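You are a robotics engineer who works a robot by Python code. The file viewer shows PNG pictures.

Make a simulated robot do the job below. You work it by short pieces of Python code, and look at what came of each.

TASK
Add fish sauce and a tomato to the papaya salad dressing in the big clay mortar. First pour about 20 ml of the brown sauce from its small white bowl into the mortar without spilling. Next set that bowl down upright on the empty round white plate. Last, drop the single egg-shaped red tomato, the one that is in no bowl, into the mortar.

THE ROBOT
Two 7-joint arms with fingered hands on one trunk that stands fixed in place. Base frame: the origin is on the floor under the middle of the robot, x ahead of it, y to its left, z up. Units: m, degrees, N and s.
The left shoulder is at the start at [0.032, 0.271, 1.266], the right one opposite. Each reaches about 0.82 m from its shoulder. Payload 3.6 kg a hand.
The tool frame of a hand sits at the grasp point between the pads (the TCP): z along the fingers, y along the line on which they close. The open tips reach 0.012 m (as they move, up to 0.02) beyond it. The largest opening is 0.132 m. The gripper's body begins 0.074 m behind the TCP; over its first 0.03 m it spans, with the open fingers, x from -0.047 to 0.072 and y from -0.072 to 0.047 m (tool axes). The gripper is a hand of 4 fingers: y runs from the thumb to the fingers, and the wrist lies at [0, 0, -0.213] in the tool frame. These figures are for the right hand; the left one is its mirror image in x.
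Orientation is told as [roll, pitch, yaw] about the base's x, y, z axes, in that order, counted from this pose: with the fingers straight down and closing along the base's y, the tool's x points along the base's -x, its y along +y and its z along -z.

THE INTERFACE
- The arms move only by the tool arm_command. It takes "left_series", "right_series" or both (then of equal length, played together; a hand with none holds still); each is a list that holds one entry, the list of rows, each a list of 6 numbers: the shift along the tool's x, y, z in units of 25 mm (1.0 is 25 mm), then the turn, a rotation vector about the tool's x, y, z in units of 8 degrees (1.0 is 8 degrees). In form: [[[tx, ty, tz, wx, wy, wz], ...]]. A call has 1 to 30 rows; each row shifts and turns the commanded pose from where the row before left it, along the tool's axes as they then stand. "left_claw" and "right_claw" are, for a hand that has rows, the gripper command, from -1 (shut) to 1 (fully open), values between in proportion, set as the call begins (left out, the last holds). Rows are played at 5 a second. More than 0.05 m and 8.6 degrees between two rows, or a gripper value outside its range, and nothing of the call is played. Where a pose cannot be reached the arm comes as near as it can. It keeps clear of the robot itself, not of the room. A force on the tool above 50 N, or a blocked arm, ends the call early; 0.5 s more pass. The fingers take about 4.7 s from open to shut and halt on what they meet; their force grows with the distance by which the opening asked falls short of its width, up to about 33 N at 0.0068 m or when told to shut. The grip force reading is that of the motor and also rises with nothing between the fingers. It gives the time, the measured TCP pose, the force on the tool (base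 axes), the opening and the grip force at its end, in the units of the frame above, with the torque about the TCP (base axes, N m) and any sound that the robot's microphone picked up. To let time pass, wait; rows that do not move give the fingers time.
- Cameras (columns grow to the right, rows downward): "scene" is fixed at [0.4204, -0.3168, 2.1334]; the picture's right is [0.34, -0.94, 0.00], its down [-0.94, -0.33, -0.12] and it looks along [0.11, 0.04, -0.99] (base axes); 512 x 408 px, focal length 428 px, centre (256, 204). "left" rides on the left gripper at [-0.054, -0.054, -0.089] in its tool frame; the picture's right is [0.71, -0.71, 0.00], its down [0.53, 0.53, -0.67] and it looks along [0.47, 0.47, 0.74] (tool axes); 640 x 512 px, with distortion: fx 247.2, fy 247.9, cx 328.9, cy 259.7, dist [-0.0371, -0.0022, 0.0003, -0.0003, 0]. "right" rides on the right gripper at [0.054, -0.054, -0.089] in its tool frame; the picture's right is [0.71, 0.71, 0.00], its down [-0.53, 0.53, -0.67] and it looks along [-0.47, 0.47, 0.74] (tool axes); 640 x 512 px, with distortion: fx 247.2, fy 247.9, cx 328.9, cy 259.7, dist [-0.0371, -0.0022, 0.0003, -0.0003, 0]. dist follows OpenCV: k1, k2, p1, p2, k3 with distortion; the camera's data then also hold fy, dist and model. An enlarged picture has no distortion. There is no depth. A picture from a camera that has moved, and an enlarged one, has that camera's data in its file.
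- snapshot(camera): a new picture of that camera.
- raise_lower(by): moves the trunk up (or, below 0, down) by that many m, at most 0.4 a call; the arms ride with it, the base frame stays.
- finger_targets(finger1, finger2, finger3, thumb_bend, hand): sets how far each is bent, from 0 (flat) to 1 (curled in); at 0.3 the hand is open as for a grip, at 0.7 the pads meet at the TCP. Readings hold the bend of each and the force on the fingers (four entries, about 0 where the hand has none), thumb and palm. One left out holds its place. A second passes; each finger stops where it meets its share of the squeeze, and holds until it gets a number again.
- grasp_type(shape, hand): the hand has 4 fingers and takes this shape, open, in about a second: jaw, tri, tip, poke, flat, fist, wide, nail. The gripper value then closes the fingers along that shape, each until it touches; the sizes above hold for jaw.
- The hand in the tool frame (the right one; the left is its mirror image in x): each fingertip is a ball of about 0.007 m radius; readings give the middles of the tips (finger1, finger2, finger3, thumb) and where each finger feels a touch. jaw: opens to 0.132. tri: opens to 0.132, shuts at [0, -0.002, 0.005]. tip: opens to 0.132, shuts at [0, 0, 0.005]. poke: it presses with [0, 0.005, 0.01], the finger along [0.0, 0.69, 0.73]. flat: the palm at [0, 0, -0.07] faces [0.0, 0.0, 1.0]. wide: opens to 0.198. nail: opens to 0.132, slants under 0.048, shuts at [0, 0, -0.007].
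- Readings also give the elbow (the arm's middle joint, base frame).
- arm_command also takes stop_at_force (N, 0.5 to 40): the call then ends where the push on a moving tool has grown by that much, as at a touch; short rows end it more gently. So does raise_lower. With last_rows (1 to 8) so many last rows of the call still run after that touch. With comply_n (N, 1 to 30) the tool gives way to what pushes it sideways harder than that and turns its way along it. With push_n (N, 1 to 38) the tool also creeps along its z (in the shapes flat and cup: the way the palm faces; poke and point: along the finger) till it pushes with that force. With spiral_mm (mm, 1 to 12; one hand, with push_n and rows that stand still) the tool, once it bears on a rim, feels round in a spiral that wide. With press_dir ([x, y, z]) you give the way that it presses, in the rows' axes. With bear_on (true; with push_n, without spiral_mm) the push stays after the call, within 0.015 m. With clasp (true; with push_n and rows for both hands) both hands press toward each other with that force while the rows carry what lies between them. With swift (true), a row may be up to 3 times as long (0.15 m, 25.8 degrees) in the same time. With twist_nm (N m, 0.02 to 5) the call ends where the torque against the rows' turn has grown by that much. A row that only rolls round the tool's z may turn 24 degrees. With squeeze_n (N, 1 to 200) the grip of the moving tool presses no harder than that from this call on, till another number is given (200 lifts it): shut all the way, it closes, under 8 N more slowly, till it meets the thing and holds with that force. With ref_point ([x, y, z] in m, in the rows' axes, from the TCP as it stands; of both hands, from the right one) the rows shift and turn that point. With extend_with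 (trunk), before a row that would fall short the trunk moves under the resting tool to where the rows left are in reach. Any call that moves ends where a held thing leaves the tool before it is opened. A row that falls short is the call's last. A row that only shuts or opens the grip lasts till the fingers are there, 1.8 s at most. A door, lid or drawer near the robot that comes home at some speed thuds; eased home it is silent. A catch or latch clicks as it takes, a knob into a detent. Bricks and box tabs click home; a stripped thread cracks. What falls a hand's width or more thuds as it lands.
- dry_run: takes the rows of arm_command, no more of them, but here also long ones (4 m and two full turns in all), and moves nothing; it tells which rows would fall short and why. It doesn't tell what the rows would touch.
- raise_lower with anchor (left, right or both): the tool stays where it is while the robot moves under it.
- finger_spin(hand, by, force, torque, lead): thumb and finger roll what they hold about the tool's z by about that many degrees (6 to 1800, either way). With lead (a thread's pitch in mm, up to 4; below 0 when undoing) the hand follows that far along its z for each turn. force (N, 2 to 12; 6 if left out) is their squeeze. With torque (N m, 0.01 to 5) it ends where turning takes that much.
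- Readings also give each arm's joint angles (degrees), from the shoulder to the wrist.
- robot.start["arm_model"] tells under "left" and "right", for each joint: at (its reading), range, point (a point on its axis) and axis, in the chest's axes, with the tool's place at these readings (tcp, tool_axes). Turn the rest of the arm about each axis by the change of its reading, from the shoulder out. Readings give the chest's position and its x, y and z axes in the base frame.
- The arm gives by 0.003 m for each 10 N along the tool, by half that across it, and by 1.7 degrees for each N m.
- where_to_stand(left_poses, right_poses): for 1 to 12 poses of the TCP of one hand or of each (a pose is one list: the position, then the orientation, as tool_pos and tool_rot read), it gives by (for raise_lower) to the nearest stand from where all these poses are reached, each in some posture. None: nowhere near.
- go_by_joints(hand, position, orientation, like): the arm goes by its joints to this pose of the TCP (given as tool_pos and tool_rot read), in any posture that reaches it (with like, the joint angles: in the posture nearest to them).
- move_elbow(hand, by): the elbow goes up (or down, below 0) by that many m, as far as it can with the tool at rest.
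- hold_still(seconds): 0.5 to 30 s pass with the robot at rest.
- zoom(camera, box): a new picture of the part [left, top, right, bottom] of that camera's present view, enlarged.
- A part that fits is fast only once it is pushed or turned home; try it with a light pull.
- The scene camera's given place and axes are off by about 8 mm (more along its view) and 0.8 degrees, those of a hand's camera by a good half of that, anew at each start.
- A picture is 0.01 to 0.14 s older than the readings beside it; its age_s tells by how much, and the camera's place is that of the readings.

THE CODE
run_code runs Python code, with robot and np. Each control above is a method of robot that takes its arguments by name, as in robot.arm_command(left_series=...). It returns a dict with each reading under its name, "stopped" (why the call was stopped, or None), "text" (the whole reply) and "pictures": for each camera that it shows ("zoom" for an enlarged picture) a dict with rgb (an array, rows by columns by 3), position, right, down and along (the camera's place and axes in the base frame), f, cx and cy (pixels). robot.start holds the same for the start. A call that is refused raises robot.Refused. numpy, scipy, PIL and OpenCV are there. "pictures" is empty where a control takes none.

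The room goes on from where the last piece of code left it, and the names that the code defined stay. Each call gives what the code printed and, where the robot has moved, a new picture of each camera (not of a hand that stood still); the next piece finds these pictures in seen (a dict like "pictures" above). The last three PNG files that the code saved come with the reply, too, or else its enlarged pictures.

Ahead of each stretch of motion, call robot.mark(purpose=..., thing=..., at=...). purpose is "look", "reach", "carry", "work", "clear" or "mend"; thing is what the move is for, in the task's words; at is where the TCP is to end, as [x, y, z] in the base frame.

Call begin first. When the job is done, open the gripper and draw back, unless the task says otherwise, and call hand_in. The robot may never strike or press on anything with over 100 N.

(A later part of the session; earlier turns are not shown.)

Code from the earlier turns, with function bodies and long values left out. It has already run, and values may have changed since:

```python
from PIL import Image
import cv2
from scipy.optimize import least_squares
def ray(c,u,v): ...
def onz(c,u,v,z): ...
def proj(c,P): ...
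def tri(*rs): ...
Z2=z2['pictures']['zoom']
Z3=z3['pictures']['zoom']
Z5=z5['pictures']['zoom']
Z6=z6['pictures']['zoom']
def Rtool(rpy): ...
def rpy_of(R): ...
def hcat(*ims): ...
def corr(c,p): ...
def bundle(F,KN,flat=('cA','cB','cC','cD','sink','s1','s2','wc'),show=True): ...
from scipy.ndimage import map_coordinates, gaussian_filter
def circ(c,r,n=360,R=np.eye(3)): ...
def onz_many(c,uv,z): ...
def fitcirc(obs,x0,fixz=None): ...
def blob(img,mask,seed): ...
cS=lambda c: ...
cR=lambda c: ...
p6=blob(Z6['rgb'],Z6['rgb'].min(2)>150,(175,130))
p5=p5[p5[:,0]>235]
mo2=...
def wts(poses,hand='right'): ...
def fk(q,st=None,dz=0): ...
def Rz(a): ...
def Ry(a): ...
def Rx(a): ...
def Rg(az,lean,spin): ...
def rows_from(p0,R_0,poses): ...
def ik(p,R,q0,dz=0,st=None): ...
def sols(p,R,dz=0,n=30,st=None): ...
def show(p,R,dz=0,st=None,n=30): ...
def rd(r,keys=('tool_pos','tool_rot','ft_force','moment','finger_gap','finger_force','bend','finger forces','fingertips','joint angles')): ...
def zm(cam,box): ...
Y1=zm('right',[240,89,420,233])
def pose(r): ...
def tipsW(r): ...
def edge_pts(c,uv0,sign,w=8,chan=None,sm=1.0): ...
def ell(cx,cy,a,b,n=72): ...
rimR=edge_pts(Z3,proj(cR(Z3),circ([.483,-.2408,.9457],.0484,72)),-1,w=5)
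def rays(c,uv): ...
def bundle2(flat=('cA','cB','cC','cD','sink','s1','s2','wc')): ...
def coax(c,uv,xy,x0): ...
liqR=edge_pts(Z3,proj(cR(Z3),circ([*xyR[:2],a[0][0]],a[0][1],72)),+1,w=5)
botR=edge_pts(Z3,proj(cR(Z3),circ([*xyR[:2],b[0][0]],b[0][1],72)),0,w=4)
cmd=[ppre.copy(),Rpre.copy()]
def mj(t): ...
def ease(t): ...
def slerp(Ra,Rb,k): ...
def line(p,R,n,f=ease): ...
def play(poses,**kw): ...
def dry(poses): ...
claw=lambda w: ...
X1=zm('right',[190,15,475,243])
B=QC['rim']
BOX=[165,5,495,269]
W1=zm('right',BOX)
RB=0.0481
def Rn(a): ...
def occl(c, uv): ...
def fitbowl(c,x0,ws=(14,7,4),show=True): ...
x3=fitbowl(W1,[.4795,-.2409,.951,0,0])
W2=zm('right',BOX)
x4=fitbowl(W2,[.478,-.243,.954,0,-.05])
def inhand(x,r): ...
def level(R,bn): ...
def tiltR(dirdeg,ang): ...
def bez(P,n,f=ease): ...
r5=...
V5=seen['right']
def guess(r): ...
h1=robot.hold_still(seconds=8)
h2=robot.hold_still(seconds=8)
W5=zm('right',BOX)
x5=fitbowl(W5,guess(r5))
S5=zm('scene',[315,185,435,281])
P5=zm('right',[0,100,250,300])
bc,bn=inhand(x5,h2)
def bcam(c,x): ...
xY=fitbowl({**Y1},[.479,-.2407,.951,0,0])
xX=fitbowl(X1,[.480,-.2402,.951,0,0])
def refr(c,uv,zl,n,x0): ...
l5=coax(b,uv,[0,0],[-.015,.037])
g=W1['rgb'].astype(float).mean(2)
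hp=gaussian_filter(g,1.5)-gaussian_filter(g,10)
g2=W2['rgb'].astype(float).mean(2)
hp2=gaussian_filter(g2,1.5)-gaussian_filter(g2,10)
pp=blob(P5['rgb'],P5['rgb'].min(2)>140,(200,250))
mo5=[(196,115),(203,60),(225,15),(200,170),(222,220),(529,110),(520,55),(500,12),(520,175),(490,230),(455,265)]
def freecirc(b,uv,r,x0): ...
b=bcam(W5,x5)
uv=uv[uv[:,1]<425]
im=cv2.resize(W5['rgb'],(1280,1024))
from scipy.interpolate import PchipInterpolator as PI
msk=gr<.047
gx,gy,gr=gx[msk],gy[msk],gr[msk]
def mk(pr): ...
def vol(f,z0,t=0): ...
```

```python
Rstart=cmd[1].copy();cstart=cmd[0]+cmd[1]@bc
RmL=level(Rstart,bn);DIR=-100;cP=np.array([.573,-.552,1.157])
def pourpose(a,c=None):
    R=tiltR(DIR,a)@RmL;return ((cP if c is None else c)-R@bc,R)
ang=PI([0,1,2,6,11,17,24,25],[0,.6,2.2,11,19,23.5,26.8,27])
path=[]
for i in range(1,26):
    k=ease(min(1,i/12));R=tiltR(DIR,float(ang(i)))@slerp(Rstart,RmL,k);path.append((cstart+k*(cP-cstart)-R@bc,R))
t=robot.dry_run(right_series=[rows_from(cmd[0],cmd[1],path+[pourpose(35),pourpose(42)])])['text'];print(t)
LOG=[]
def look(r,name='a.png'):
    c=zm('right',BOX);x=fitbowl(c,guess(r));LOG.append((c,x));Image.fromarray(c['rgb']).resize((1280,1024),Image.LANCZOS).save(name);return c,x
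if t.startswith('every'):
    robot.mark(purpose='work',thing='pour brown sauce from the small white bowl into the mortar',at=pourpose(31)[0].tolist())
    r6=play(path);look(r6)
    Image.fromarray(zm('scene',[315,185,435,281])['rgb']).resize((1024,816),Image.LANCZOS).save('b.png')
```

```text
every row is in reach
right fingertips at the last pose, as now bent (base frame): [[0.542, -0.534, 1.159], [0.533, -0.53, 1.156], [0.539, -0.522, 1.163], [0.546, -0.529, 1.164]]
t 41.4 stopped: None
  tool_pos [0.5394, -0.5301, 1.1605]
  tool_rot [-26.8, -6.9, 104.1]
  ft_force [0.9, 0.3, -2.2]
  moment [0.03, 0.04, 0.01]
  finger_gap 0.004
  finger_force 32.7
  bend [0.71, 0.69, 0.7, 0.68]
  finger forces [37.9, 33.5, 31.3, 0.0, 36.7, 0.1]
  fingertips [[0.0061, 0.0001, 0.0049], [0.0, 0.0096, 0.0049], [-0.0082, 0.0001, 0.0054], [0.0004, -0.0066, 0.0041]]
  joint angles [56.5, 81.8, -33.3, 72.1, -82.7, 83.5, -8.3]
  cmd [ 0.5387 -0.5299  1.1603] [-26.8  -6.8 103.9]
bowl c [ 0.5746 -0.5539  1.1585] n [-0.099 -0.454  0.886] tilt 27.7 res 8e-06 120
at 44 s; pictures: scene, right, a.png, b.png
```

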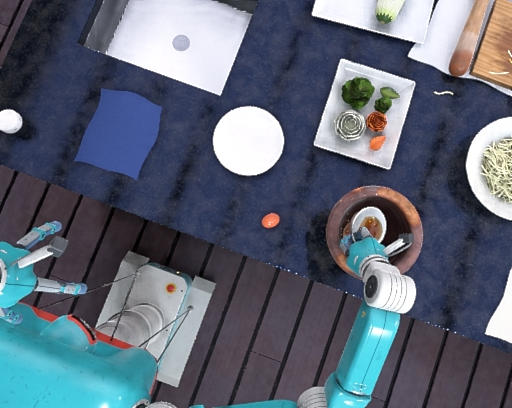

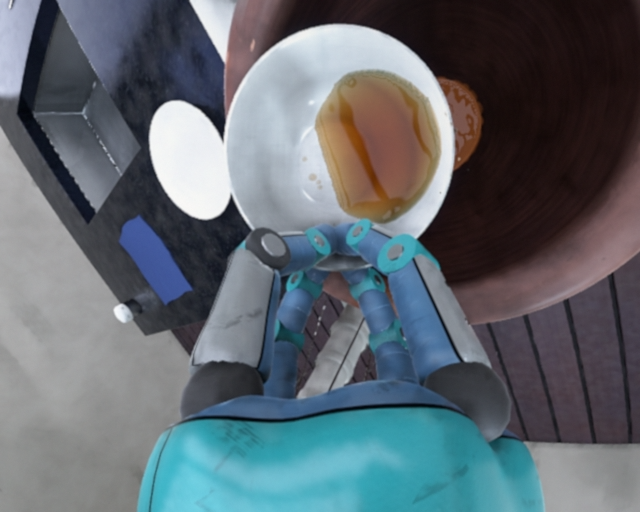

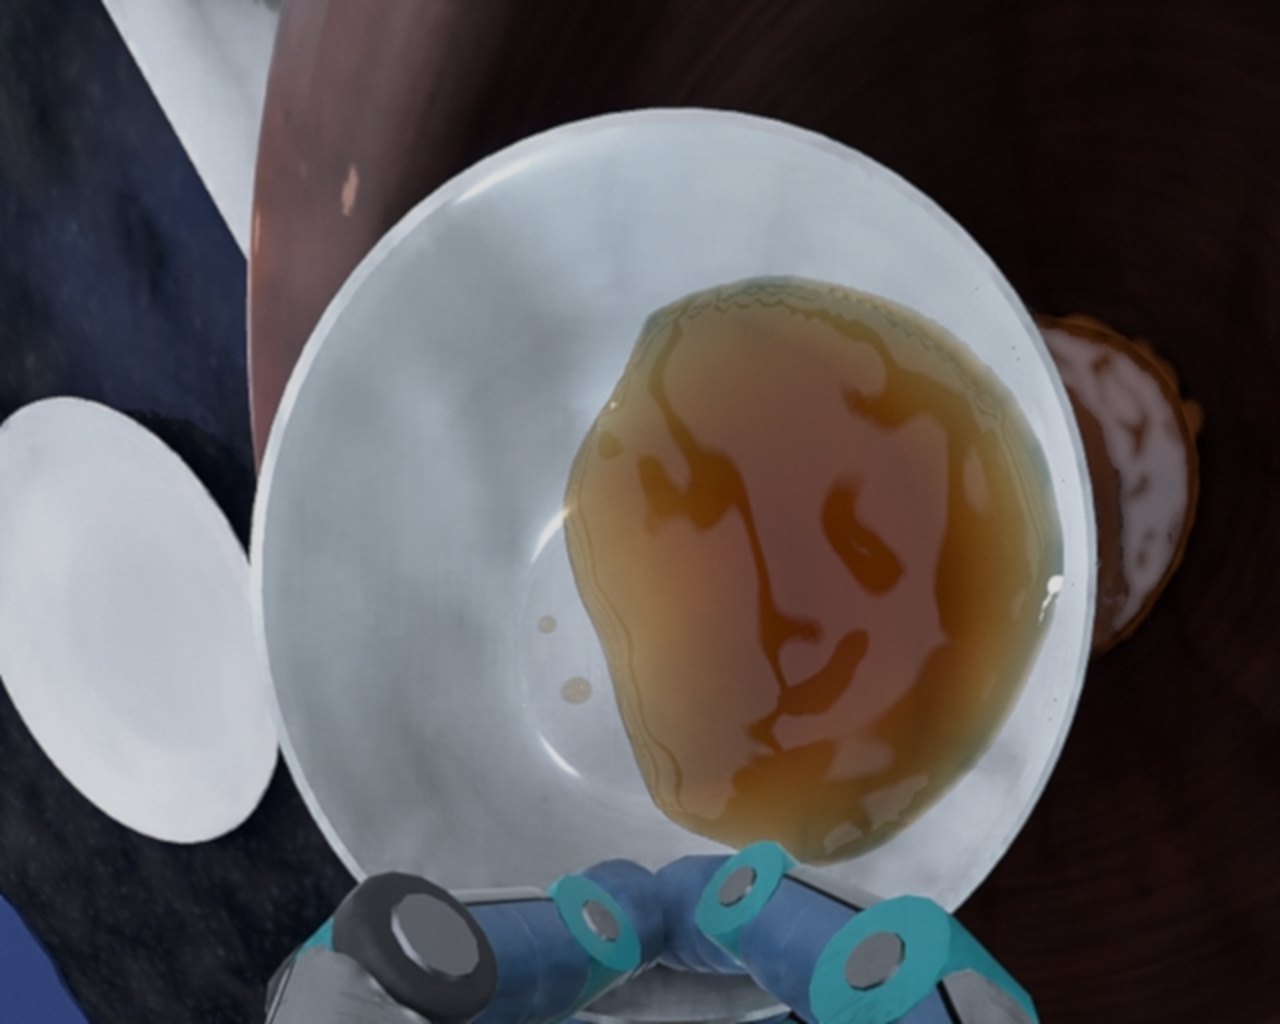

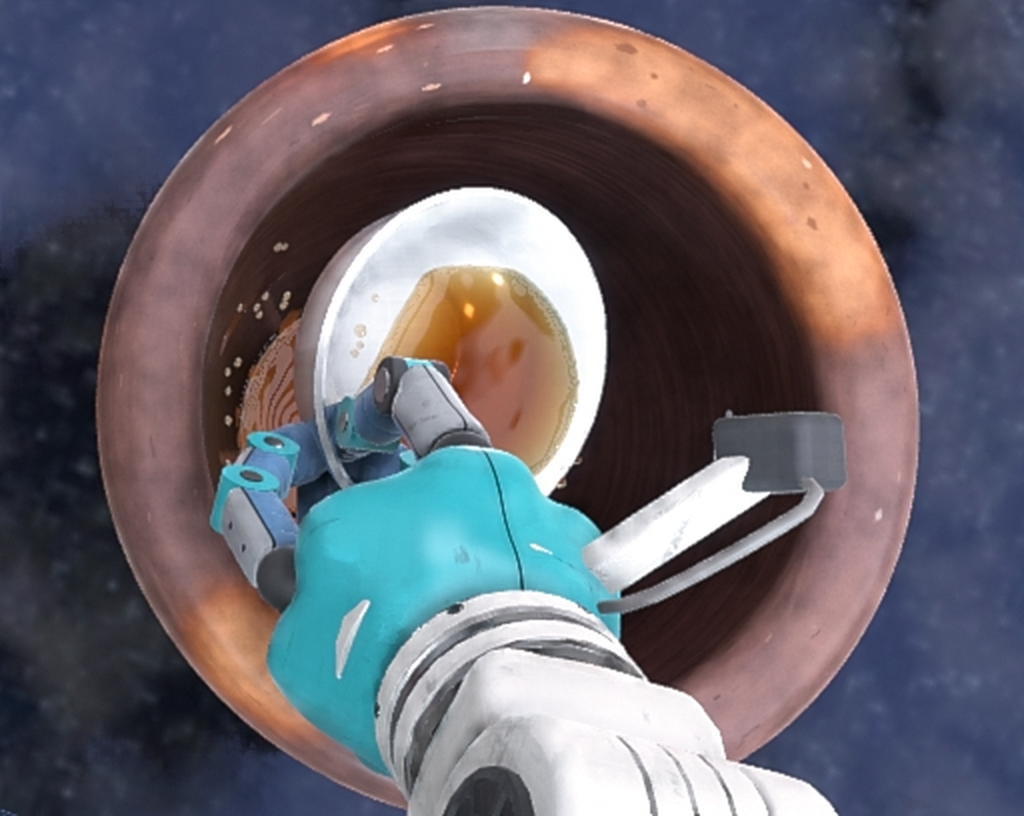

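```python
def liqmask(c):
    im=cv2.GaussianBlur(c['rgb'],(0,0),1.2).astype(float)
    return (im[...,2]<0.985*im[...,1]+0)&(im[...,2]<140)|((im[...,0]-im[...,2])>8)
def outline(c,x):
    b=bcam(c,x);poly=proj(b,circ([0,0,0],.0472,120)).astype(np.int32);m=np.zeros(c['rgb'].shape[:2],np.uint8);cv2.fillPoly(m,[poly],1)
    m=(m>0)&liqmask(c);m=cv2.morphologyEx(m.astype(np.uint8),cv2.MORPH_OPEN,np.ones((5,5)))
    cs,_=cv2.findContours(m,cv2.RETR_EXTERNAL,cv2.CHAIN_APPROX_NONE);uv=max(cs,key=len)[:,0,:].astype(float)
    return uv[uv[:,1]<418][::6]
def hit(b,uv,f):
    D=rays(b,uv);zl=np.full(len(uv),-.04);zh=np.zeros(len(uv))
    for _ in range(22):
        z=(zl+zh)/2;W=b['position']+D*((z-b['position'][2])/D[:,2])[:,None];up=z>f(np.minimum(np.hypot(W[:,0],W[:,1]),.047));zh=np.where(up,z,zh);zl=np.where(up,zl,z)
    return W
PRS=[[(0,-.028),(.02,-.0278),(.0257,-.0256),(.0376,-.0157),(.047,0)],[(0,-.030),(.0217,-.0295),(.0257,-.027),(.0376,-.0157),(.047,0)]]
def est(c,x,pr):
    f=mk(pr);W=hit(bcam(c,x),outline(c,x),f);g=Rn(x[3:]).T@[0,0,1];h=W@g;t=np.degrees(np.arccos(g[2]))
    return round(vol(f,np.median(h)/g[2],t),1),round(np.median(h),4),round(h.std(),4)
ims=[]
for i in range(3):
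    c=zm('right',BOX);sc=zm('scene',[335,200,405,256]);x=fitbowl(c,guess(r6));LOG.append((c,x));ims.append((c,sc))
for c,x in LOG:print([est(c,x,p) for p in PRS])
print('start',[est(W2,x4,p) for p in PRS],[est(W5,x5,p) for p in PRS])
im=c['rgb'].copy()
for u in outline(c,x):cv2.circle(im,tuple(map(int,u)),0,(255,0,0),-1)
Image.fromarray(im).resize((1280,1024),Image.LANCZOS).save('a.png')
Image.fromarray(sc['rgb']).resize((1024,816),Image.LANCZOS).save('b.png')
Image.fromarray(hcat(*[a['rgb'] for a,_ in ims])).save('c.png')
```

```text
bowl c [ 0.5744 -0.5539  1.1586] n [-0.104 -0.457  0.884] tilt 27.9 res 1.1e-05 120
bowl c [ 0.5745 -0.5539  1.1586] n [-0.103 -0.458  0.883] tilt 28.0 res 8e-06 120
bowl c [ 0.5745 -0.5539  1.1586] n [-0.103 -0.458  0.883] tilt 28.0 res 5e-06 120
[(np.float64(23.0), np.float64(-0.0212), np.float64(0.0018)), (np.float64(21.0), np.float64(-0.0227), np.float64(0.0015))]
[(np.float64(18.2), np.float64(-0.0227), np.float64(0.0014)), (np.float64(17.2), np.float64(-0.024), np.float64(0.0013))]
[(np.float64(18.4), np.float64(-0.0226), np.float64(0.0015)), (np.float64(17.4), np.float64(-0.0239), np.float64(0.0014))]
[(np.float64(18.2), np.float64(-0.0227), np.float64(0.0014)), (np.float64(17.3), np.float64(-0.0239), np.float64(0.0013))]
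start [(np.float64(26.2), np.float64(-0.0184), np.float64(0.0006)), (np.float64(30.1), np.float64(-0.0187), np.float64(0.0008))] [(np.float64(38.6), np.float64(-0.0153), np.float64(0.0003)), (np.float64(43.9), np.float64(-0.0153), np.float64(0.0004))]
at 52 s; pictures: a.png, b.png, c.png
```

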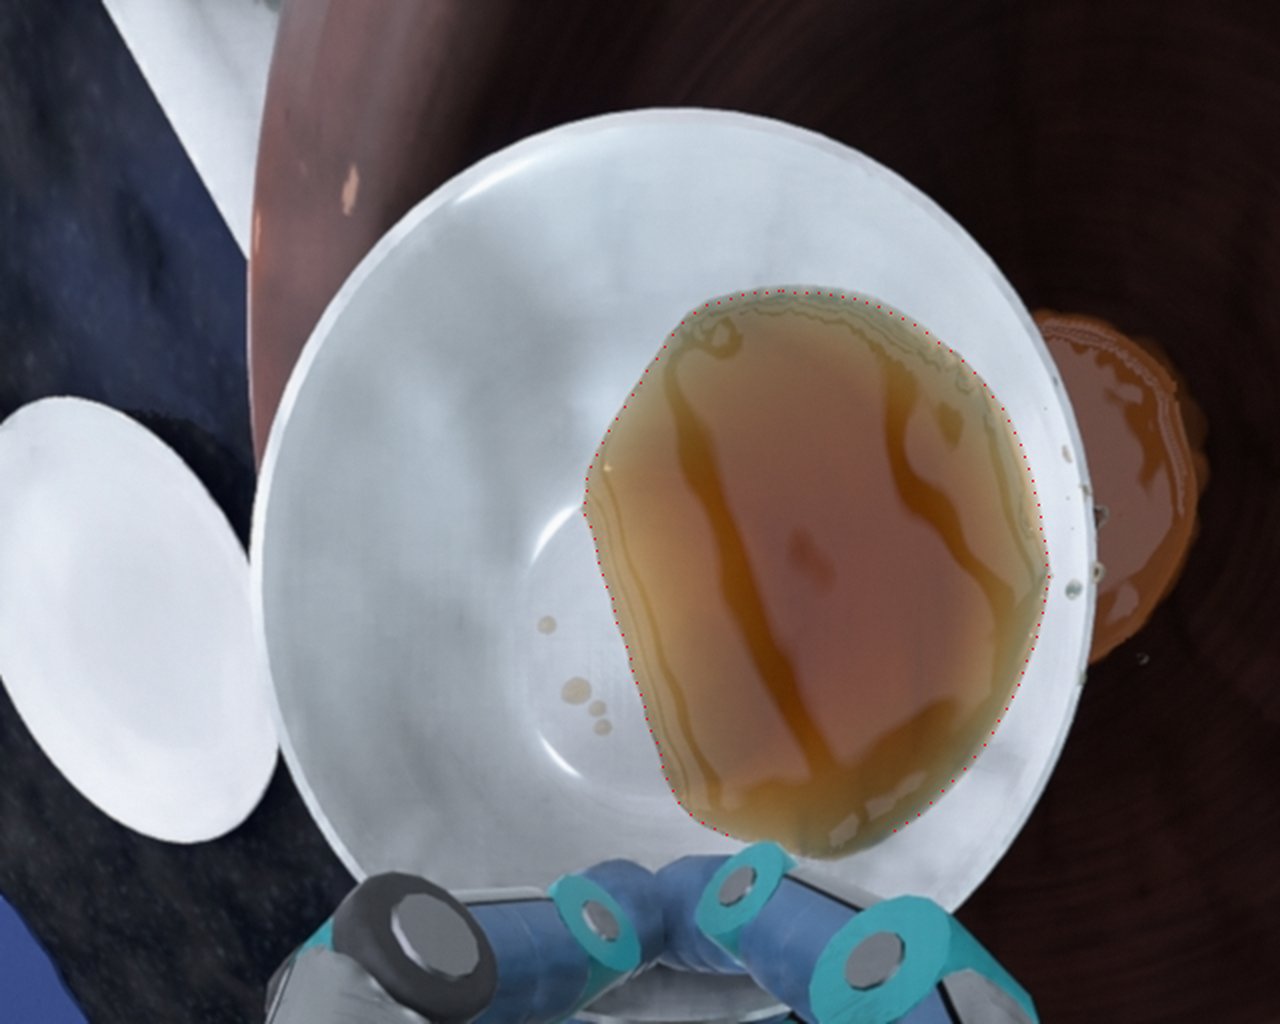

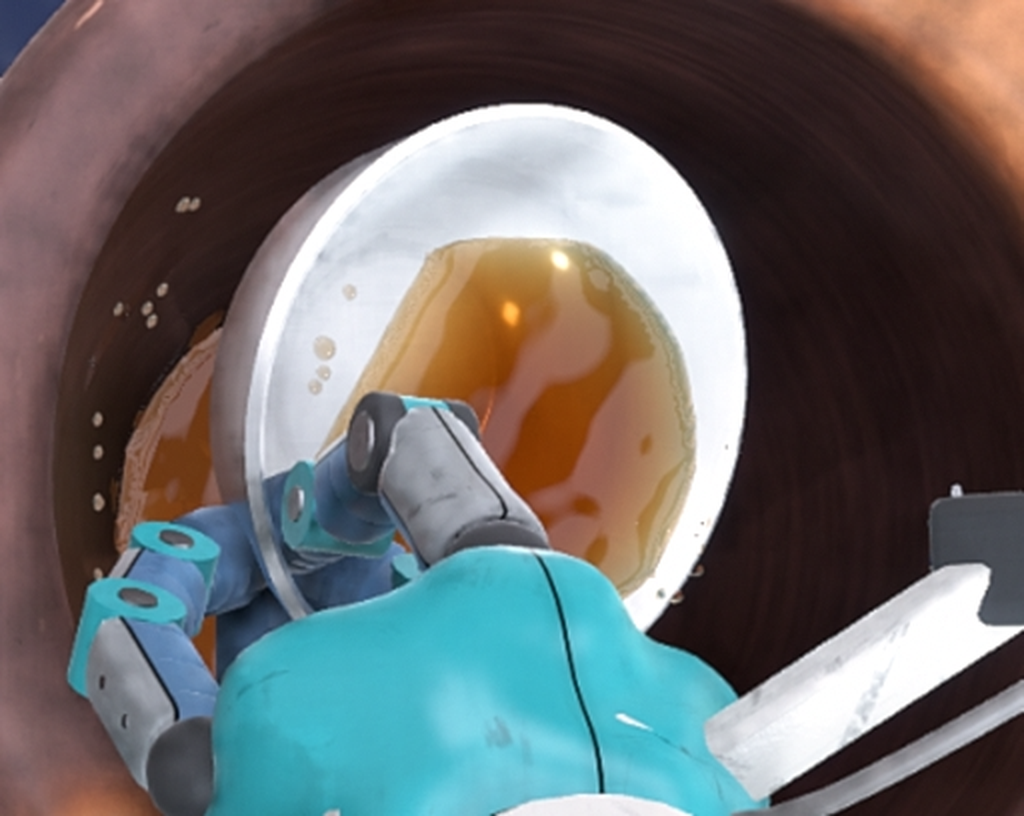

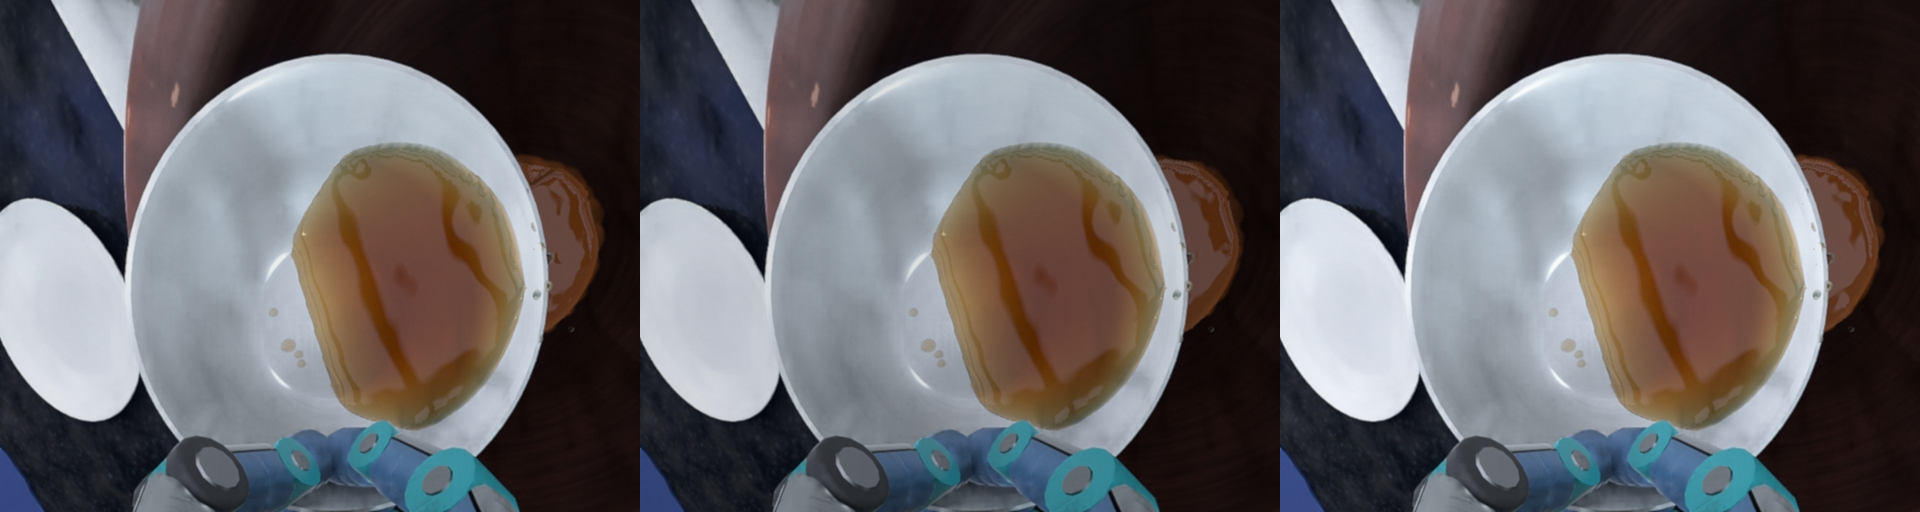

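```python
cH,cSn=ims[-1];xH=LOG[-1][1]
# align the scene camera to the bowl's rim as the hand camera sees it
s0=cS(cSn);Rb=Rn(xH[3:])
rim3=circ(xH[:3],RB,720,Rb)
pts=np.array([(440,121),(480,107),(530,102),(580,111),(630,138),(680,190),(720,255),(742,320),(747,380),(738,460),(712,535),(680,590),(655,622),(300,235),(265,305),(247,385),(245,450),(340,185)])/2
from scipy.spatial import cKDTree
def shifted(d):
    c=dict(s0);c['position']=s0['position']+d;return c
o=least_squares(lambda d:np.r_[cKDTree(proj(shifted(d),circ(xH[:3],RB,5000,Rb))).query(pts)[0],d/0.01],[.001,.001,0],x_scale=.001,diff_step=1e-2)
print(o.x,np.round(o.fun,1));s1=shifted(o.x)
for a,b_ in zip([(546,624),(576,690),(597,708),(602,727)],[(349,292),(324,348),(324,374),(315,386)]):
    P,e=tri(ray(cR(cH),a[0]/2-.25,a[1]/2-.25),ray(s1,b_[0]/2,b_[1]/2));print(np.round(Rb.T@(P-xH[:3]),4),round(e[0],5))
uv=outline(cH,xH)
so=np.array([(350,400),(375,352),(400,305),(428,257),(460,240),(510,237),(560,238),(595,248),(635,288),(665,330),(690,390),(697,440),(692,490),(672,540),(645,580)])/2
im=cv2.resize(cSn['rgb'],(1024,816))
for h,col in ((-.022,(255,0,0)),(-.026,(0,160,0)),(-.030,(0,0,255))):
    W=onz_many(cR(cH),uv,xH[2]+h)
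    for u in proj(s1,W):cv2.circle(im,tuple(map(int,u*2+.5)),1,col,-1)
Image.fromarray(im).save('b.png')
import matplotlib
```

```text
[ 0.00326536 -0.00373403 -0.0129534 ] [ 0.8  1.5  1.4  0.4  1.9  4.3  2.6  0.   0.9  1.7  1.6  1.2  0.9  2.4
  1.   2.1  4.6  2.8  0.3 -0.4 -1.3]
[ 0.0106  0.013  -0.0269] 1e-05
[ 0.001   0.0136 -0.0268] 6e-05
[-0.0027  0.0122 -0.0263] 3e-05
[-0.0052  0.0128 -0.0264] 0.00018
Traceback (most recent call last):
  File "code29", line 21, in <module>
    import matplotlib
ModuleNotFoundError: No module named 'matplotlib'
at 52 s; pictures: b.png
```

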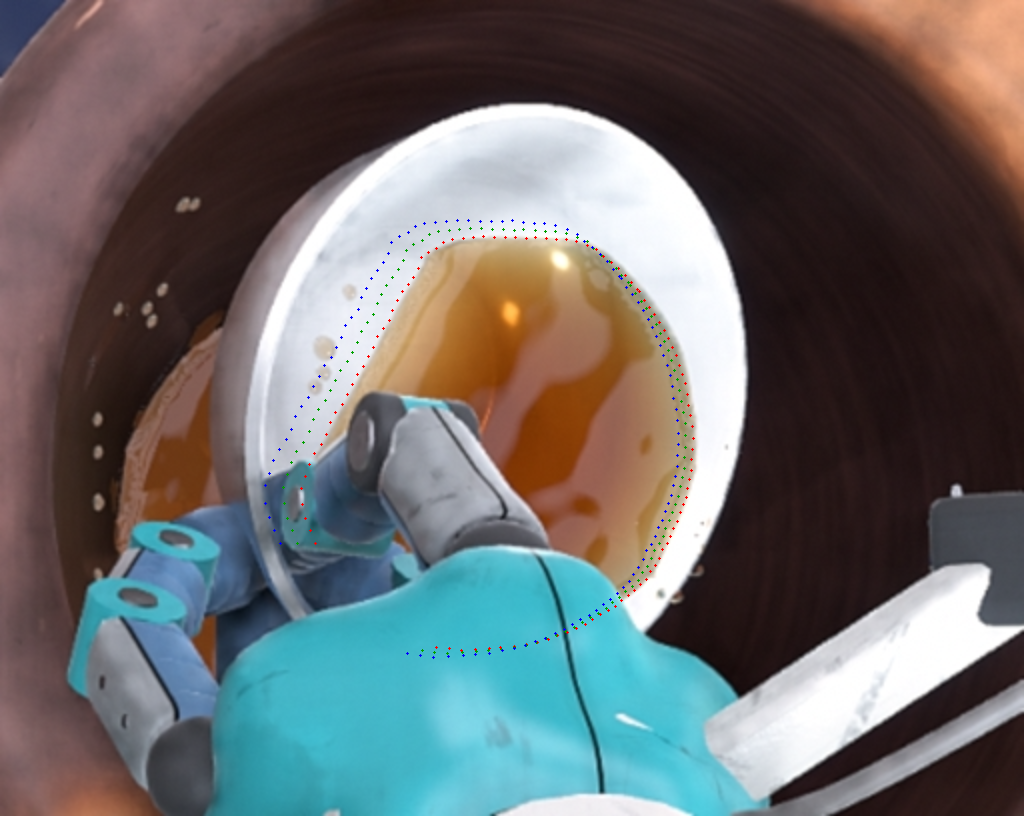

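```python
h3=robot.hold_still(seconds=8);print(h3['right_mean force'])
cH=zm('right',BOX);cSn=zm('scene',[335,200,405,256]);xH=fitbowl(cH,guess(h3));s0=cS(cSn);Rb=Rn(xH[3:])
d=o.x.copy()
for w in (7,4):
    uv=edge_pts(cSn,proj(shifted(d),circ(xH[:3],RB,180,Rb)),-1,w=w)
    uv=uv[((uv[:,0]>215)&(uv[:,1]<200))|((uv[:,0]>330)&(uv[:,1]<305))|((uv[:,0]<160)&(uv[:,1]<235))]
    D=rays(s0,uv);n=Rb[:,2]
    def f_(d):
        P=s0['position']+d;W=P+D*(((xH[:3]-P)@n)/(D@n))[:,None];return np.r_[np.linalg.norm(W-xH[:3],axis=1)-RB,d*1e-3]
    oo=least_squares(f_,d,loss='cauchy',f_scale=2e-4,x_scale=.001);d=oo.x
print(d,np.median(np.abs(oo.fun)));s1=shifted(d)
for a,b_ in zip([(546,624),(576,690),(597,708),(602,727)],[(349,292),(324,348),(324,374),(315,386)]):
    P,e=tri(ray(cR(cH),a[0]/2-.25,a[1]/2-.25),ray(s1,b_[0]/2-.25,b_[1]/2-.25));print(np.round(Rb.T@(P-xH[:3]),4),round(e[0],5))
uv=outline(cH,xH);im=cv2.resize(cSn['rgb'],(1024,816));pl=np.full((800,1100,3),255,np.uint8)
px=lambda r,z:(int(r*20000+30),int(-z*20000+40))
for r_ in np.arange(0,.051,.005):cv2.line(pl,px(r_,0),px(r_,-.035),(220,220,220))
for z_ in np.arange(0,.036,.005):cv2.line(pl,px(0,-z_),px(.05,-z_),(220,220,220))
for h,col in ((-.020,(200,0,200)),(-.022,(255,0,0)),(-.024,(0,160,0)),(-.026,(0,0,255))):
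    W=onz_many(cR(cH),uv,xH[2]+h)
    for u in proj(s1,W):cv2.circle(im,tuple(map(int,u*2+1)),1,col,-1)
    for w in (W-xH[:3])@Rb:cv2.circle(pl,px(np.hypot(w[0],w[1]),w[2]),2,col,-1)
for q in ((.047,0),(.0376,-.0157),(.0257,-.0256)):cv2.circle(pl,px(*q),6,(0,0,0),2)
Image.fromarray(im).save('b.png');Image.fromarray(pl).save('c.png');Image.fromarray(cH['rgb']).resize((1280,1024),Image.LANCZOS).save('a.png')
```

```text
[0.01, 0.06, -1.22]
bowl c [ 0.5745 -0.5539  1.1586] n [-0.102 -0.457  0.884] tilt 27.9 res 4e-06 120
[ 0.00149768 -0.00162891 -0.00526963] 0.0001722582895244927
[ 0.0104  0.013  -0.0277] 0.00021
[ 0.0007  0.0136 -0.0277] 0.00018
[-0.003   0.0121 -0.0272] 0.00027
[-0.0055  0.0128 -0.0273] 6e-05
at 63 s; pictures: scene, b.png, c.png, a.png
```

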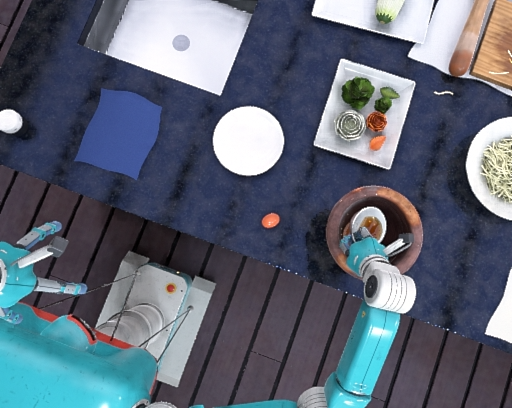

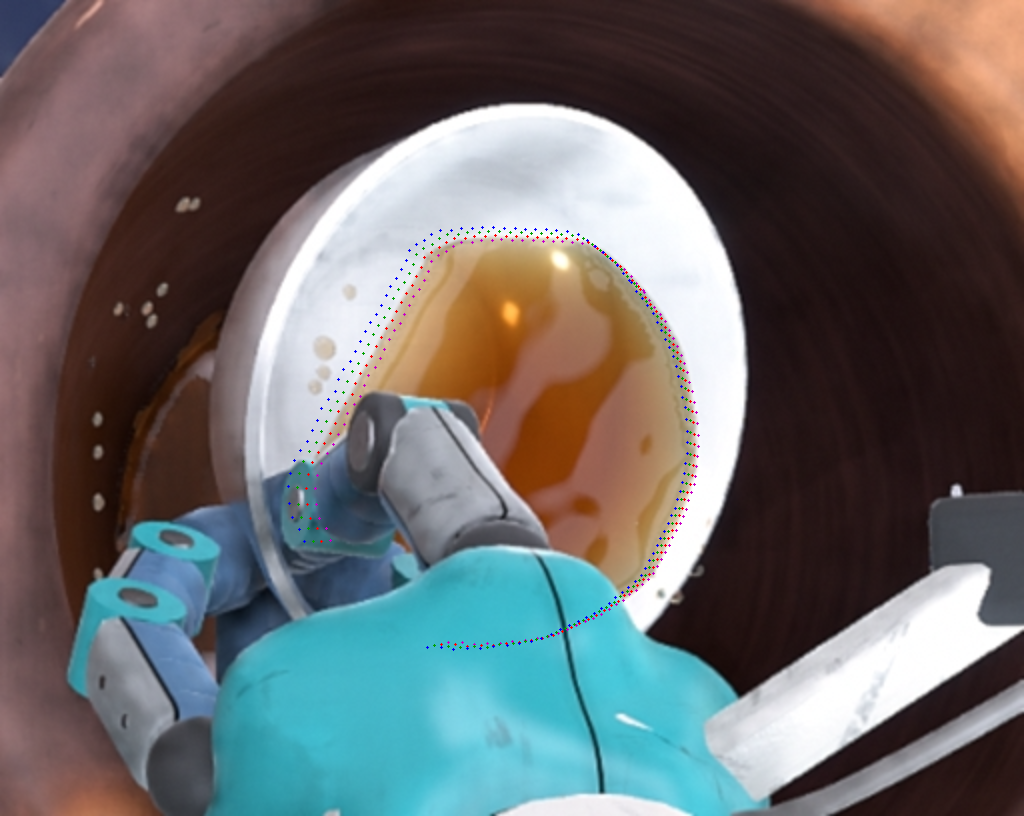

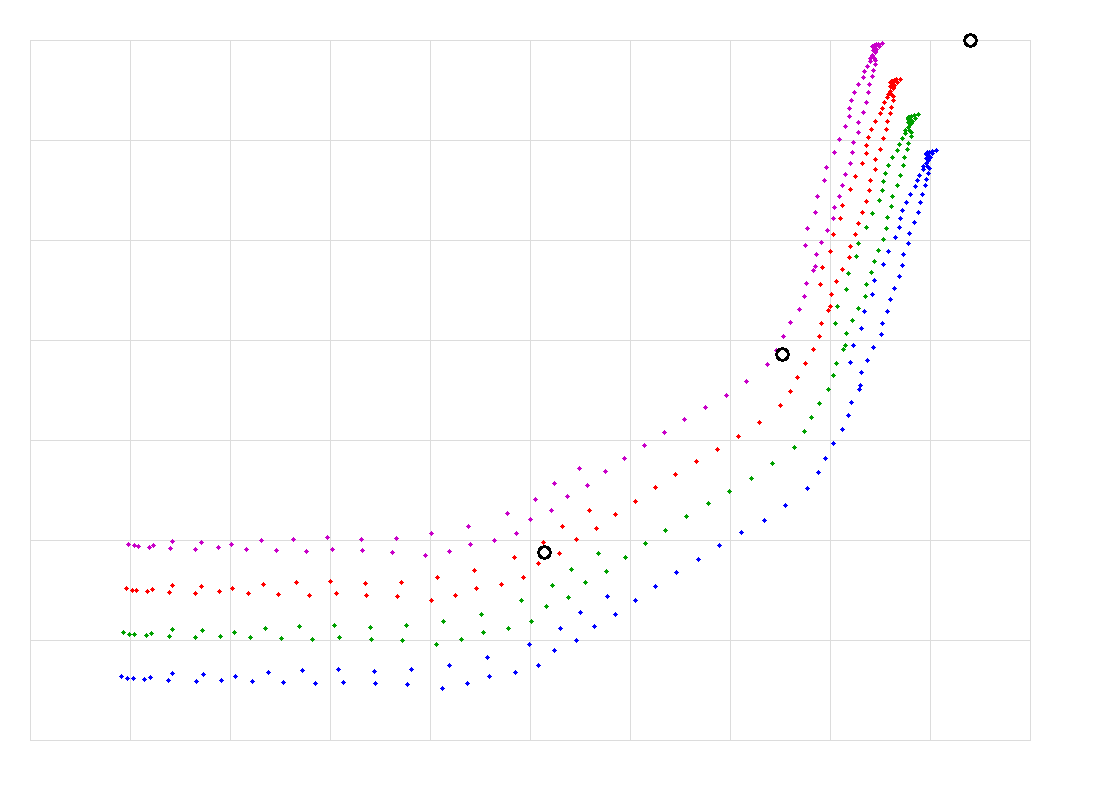

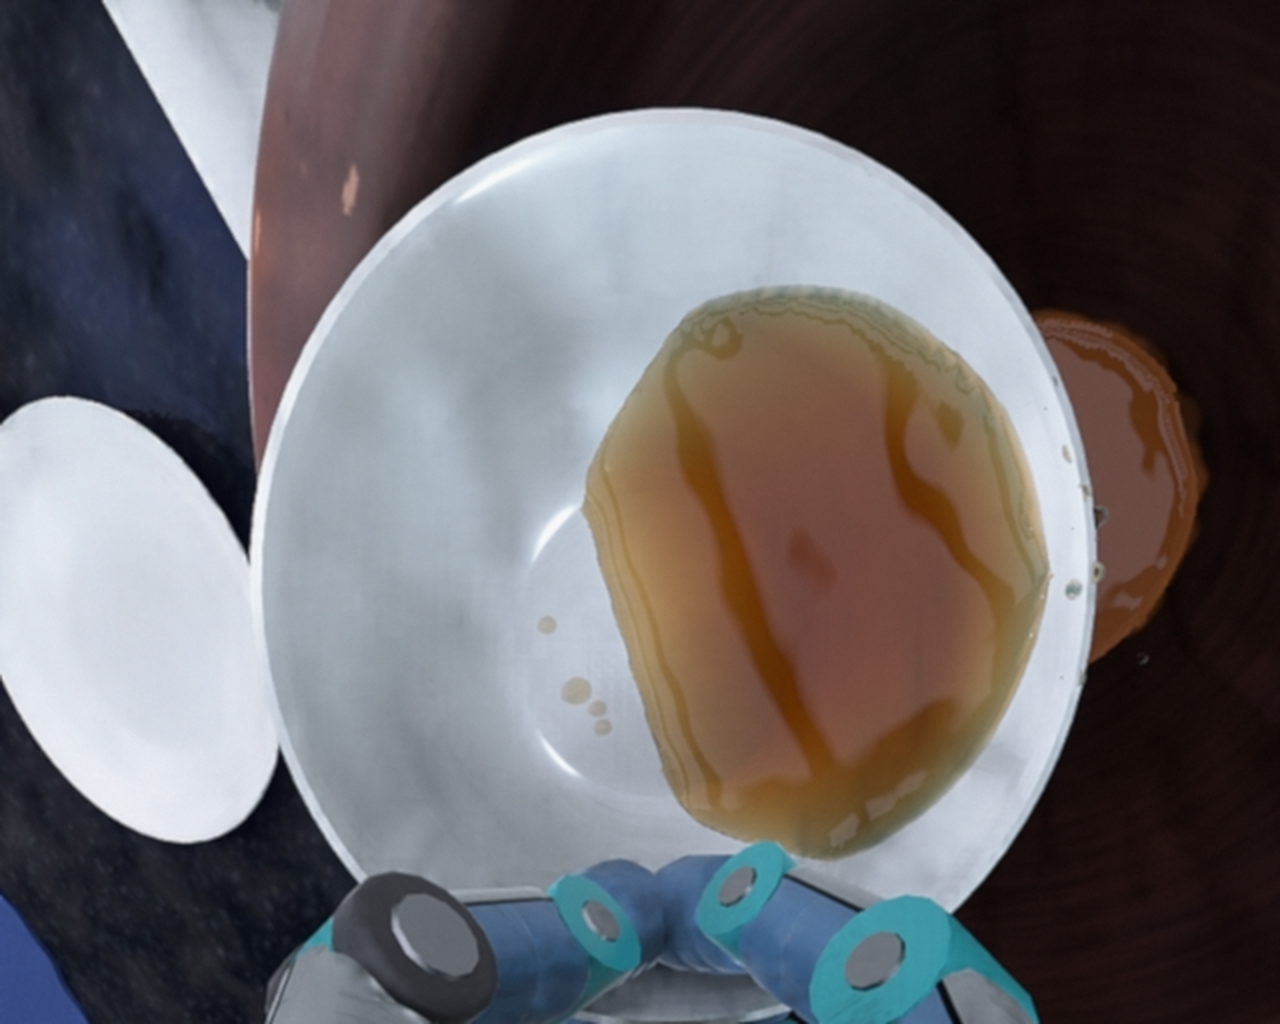

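```python
def prof(h):
    W=(onz_many(cR(cH),outline(cH,xH),xH[2]+h)-xH[:3])@Rb;r=np.hypot(W[:,0],W[:,1]);z=W[:,2]
    z0=np.median(z[r<.02]);P=[(0,z0),(.021,z0)]
    for a in np.arange(z0+.001,-.001,.0025):
        m=(z>a)&(z<a+.0025)
        if m.sum()>1 and r[m].mean()>P[-1][0]:P.append((r[m].mean(),z[m].mean()))
    P.append((.047,max(P[-1][1]+.012,0)));return P
x5v=fitbowl(V5,guess(r5),ws=(5,3),show=False) if False else x5
for h in (-.020,-.022,-.024):
    P=prof(h);f=mk(P)
    print(h,'static level',round(vol(f,-.0157),1),'W2',est(W2,x4,P),'rest',est(W5,x5,P))
    uv=outline(V5,x5);uv=uv[uv[:,1]<215];Wv=hit(bcam(V5,x5),uv,f);print('   V5',round(vol(f,np.median(Wv[:,2])),1),'LOG0',est(*LOG[0],P),'now',est(cH,xH,P))
    # capacity against tilt, same head over the lip
    head=h+.045*np.sin(np.radians(28))
    print('  ',[(t,float(round(vol(f,(head-.045*np.sin(np.radians(t)))/np.cos(np.radians(t)),t),1))) for t in range(28,56,3)])
PR=prof(-.022);print(np.round(PR,4))
```

```text
-0.02 static level 27.9 W2 (np.float64(22.4), np.float64(-0.0172), np.float64(0.0002)) rest (np.float64(31.7), np.float64(-0.0148), np.float64(0.0004))
   V5 21.0 LOG0 (np.float64(23.6), np.float64(-0.0186), np.float64(0.0007)) now (np.float64(19.7), np.float64(-0.0199), np.float64(0.0004))
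   [(28, 19.5), (31, 15.2), (34, 11.7), (37, 9.0), (40, 6.8), (43, 5.0), (46, 3.5), (49, 2.4), (52, 1.5), (55, 1.0)]
-0.022 static level 38.9 W2 (np.float64(23.6), np.float64(-0.0192), np.float64(0.0002)) rest (np.float64(33.0), np.float64(-0.0169), np.float64(0.0003))
   V5 21.9 LOG0 (np.float64(24.9), np.float64(-0.0205), np.float64(0.0006)) now (np.float64(20.5), np.float64(-0.0219), np.float64(0.0004))
   [(28, 20.3), (31, 15.8), (34, 12.2), (37, 9.2), (40, 6.9), (43, 5.0), (46, 3.5), (49, 2.3), (52, 1.4), (55, 0.8)]
-0.024 static level 50.9 W2 (np.float64(24.6), np.float64(-0.0213), np.float64(0.0003)) rest (np.float64(34.4), np.float64(-0.019), np.float64(0.0004))
   V5 22.9 LOG0 (np.float64(25.8), np.float64(-0.0225), np.float64(0.0006)) now (np.float64(21.3), np.float64(-0.0239), np.float64(0.0004))
   [(28, 21.1), (31, 16.3), (34, 12.5), (37, 9.5), (40, 7.0), (43, 5.0), (46, 3.4), (49, 2.2), (52, 1.3), (55, 0.7)]
[[ 0.     -0.0275]
 [ 0.021  -0.0275]
 [ 0.0263 -0.0252]
 [ 0.0302 -0.0229]
 [ 0.0349 -0.0201]
 [ 0.038  -0.0176]
 [ 0.0392 -0.0151]
 [ 0.04   -0.0128]
 [ 0.0406 -0.0104]
 [ 0.0414 -0.0078]
 [ 0.0422 -0.0052]
 [ 0.0431 -0.0026]
 [ 0.047   0.0094]]
at 63 s; pictures: none, as the robot has not moved
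```

```python
import time
p_,R_=pourpose(39.2)
print(np.round([p_+R_@np.array(v) for v in ([0,.042,-.037],[.042,0,-.037],[0,.05,-.08],[.05,0,-.08],[0,.02,-.01])],3))
path=[pourpose(27+12.2*ease(min(1,i/20))) for i in range(1,31)]
r7=play(path)
for i in range(2):
    c,x=look(r7,'a.png' if i else 'c.png');print(est(c,x,PR));time.sleep(1)
Image.fromarray(zm('scene',[315,185,435,281])['rgb']).resize((1024,816),Image.LANCZOS).save('b.png')
```

```text
[[ 0.486 -0.548  1.172]
 [ 0.532 -0.584  1.181]
 [ 0.46  -0.565  1.203]
 [ 0.515 -0.608  1.213]
 [ 0.517 -0.536  1.162]]
t 71.1 stopped: None
  tool_pos [0.5407, -0.5312, 1.1636]
  tool_rot [-32.0, -17.8, 105.0]
  ft_force [-0.2, 0.5, -0.3]
  moment [0.03, 0.05, 0.01]
  finger_gap 0.004
  finger_force 32.7
  bend [0.71, 0.69, 0.7, 0.68]
  finger forces [38.2, 33.5, 31.3, 0.0, 36.7, 0.0]
  fingertips [[0.0061, 0.0001, 0.0049], [0.0, 0.0096, 0.0049], [-0.0082, 0.0001, 0.0054], [0.0004, -0.0066, 0.0041]]
  joint angles [52.6, 81.1, -28.7, 66.2, -72.9, 82.3, -12.0]
  cmd [ 0.5385 -0.531   1.1636] [-32.  -17.9 105. ]
bowl c [ 0.5743 -0.5525  1.1585] n [-0.141 -0.631  0.763] tilt 40.3 res 1e-05 120
(np.float64(6.2), np.float64(-0.0303), np.float64(0.0007))
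bowl c [ 0.5743 -0.5525  1.1585] n [-0.144 -0.633  0.761] tilt 40.5 res 8e-06 120
(np.float64(6.1), np.float64(-0.0304), np.float64(0.0009))
at 76 s; pictures: scene, right, c.png, a.png, b.png
```

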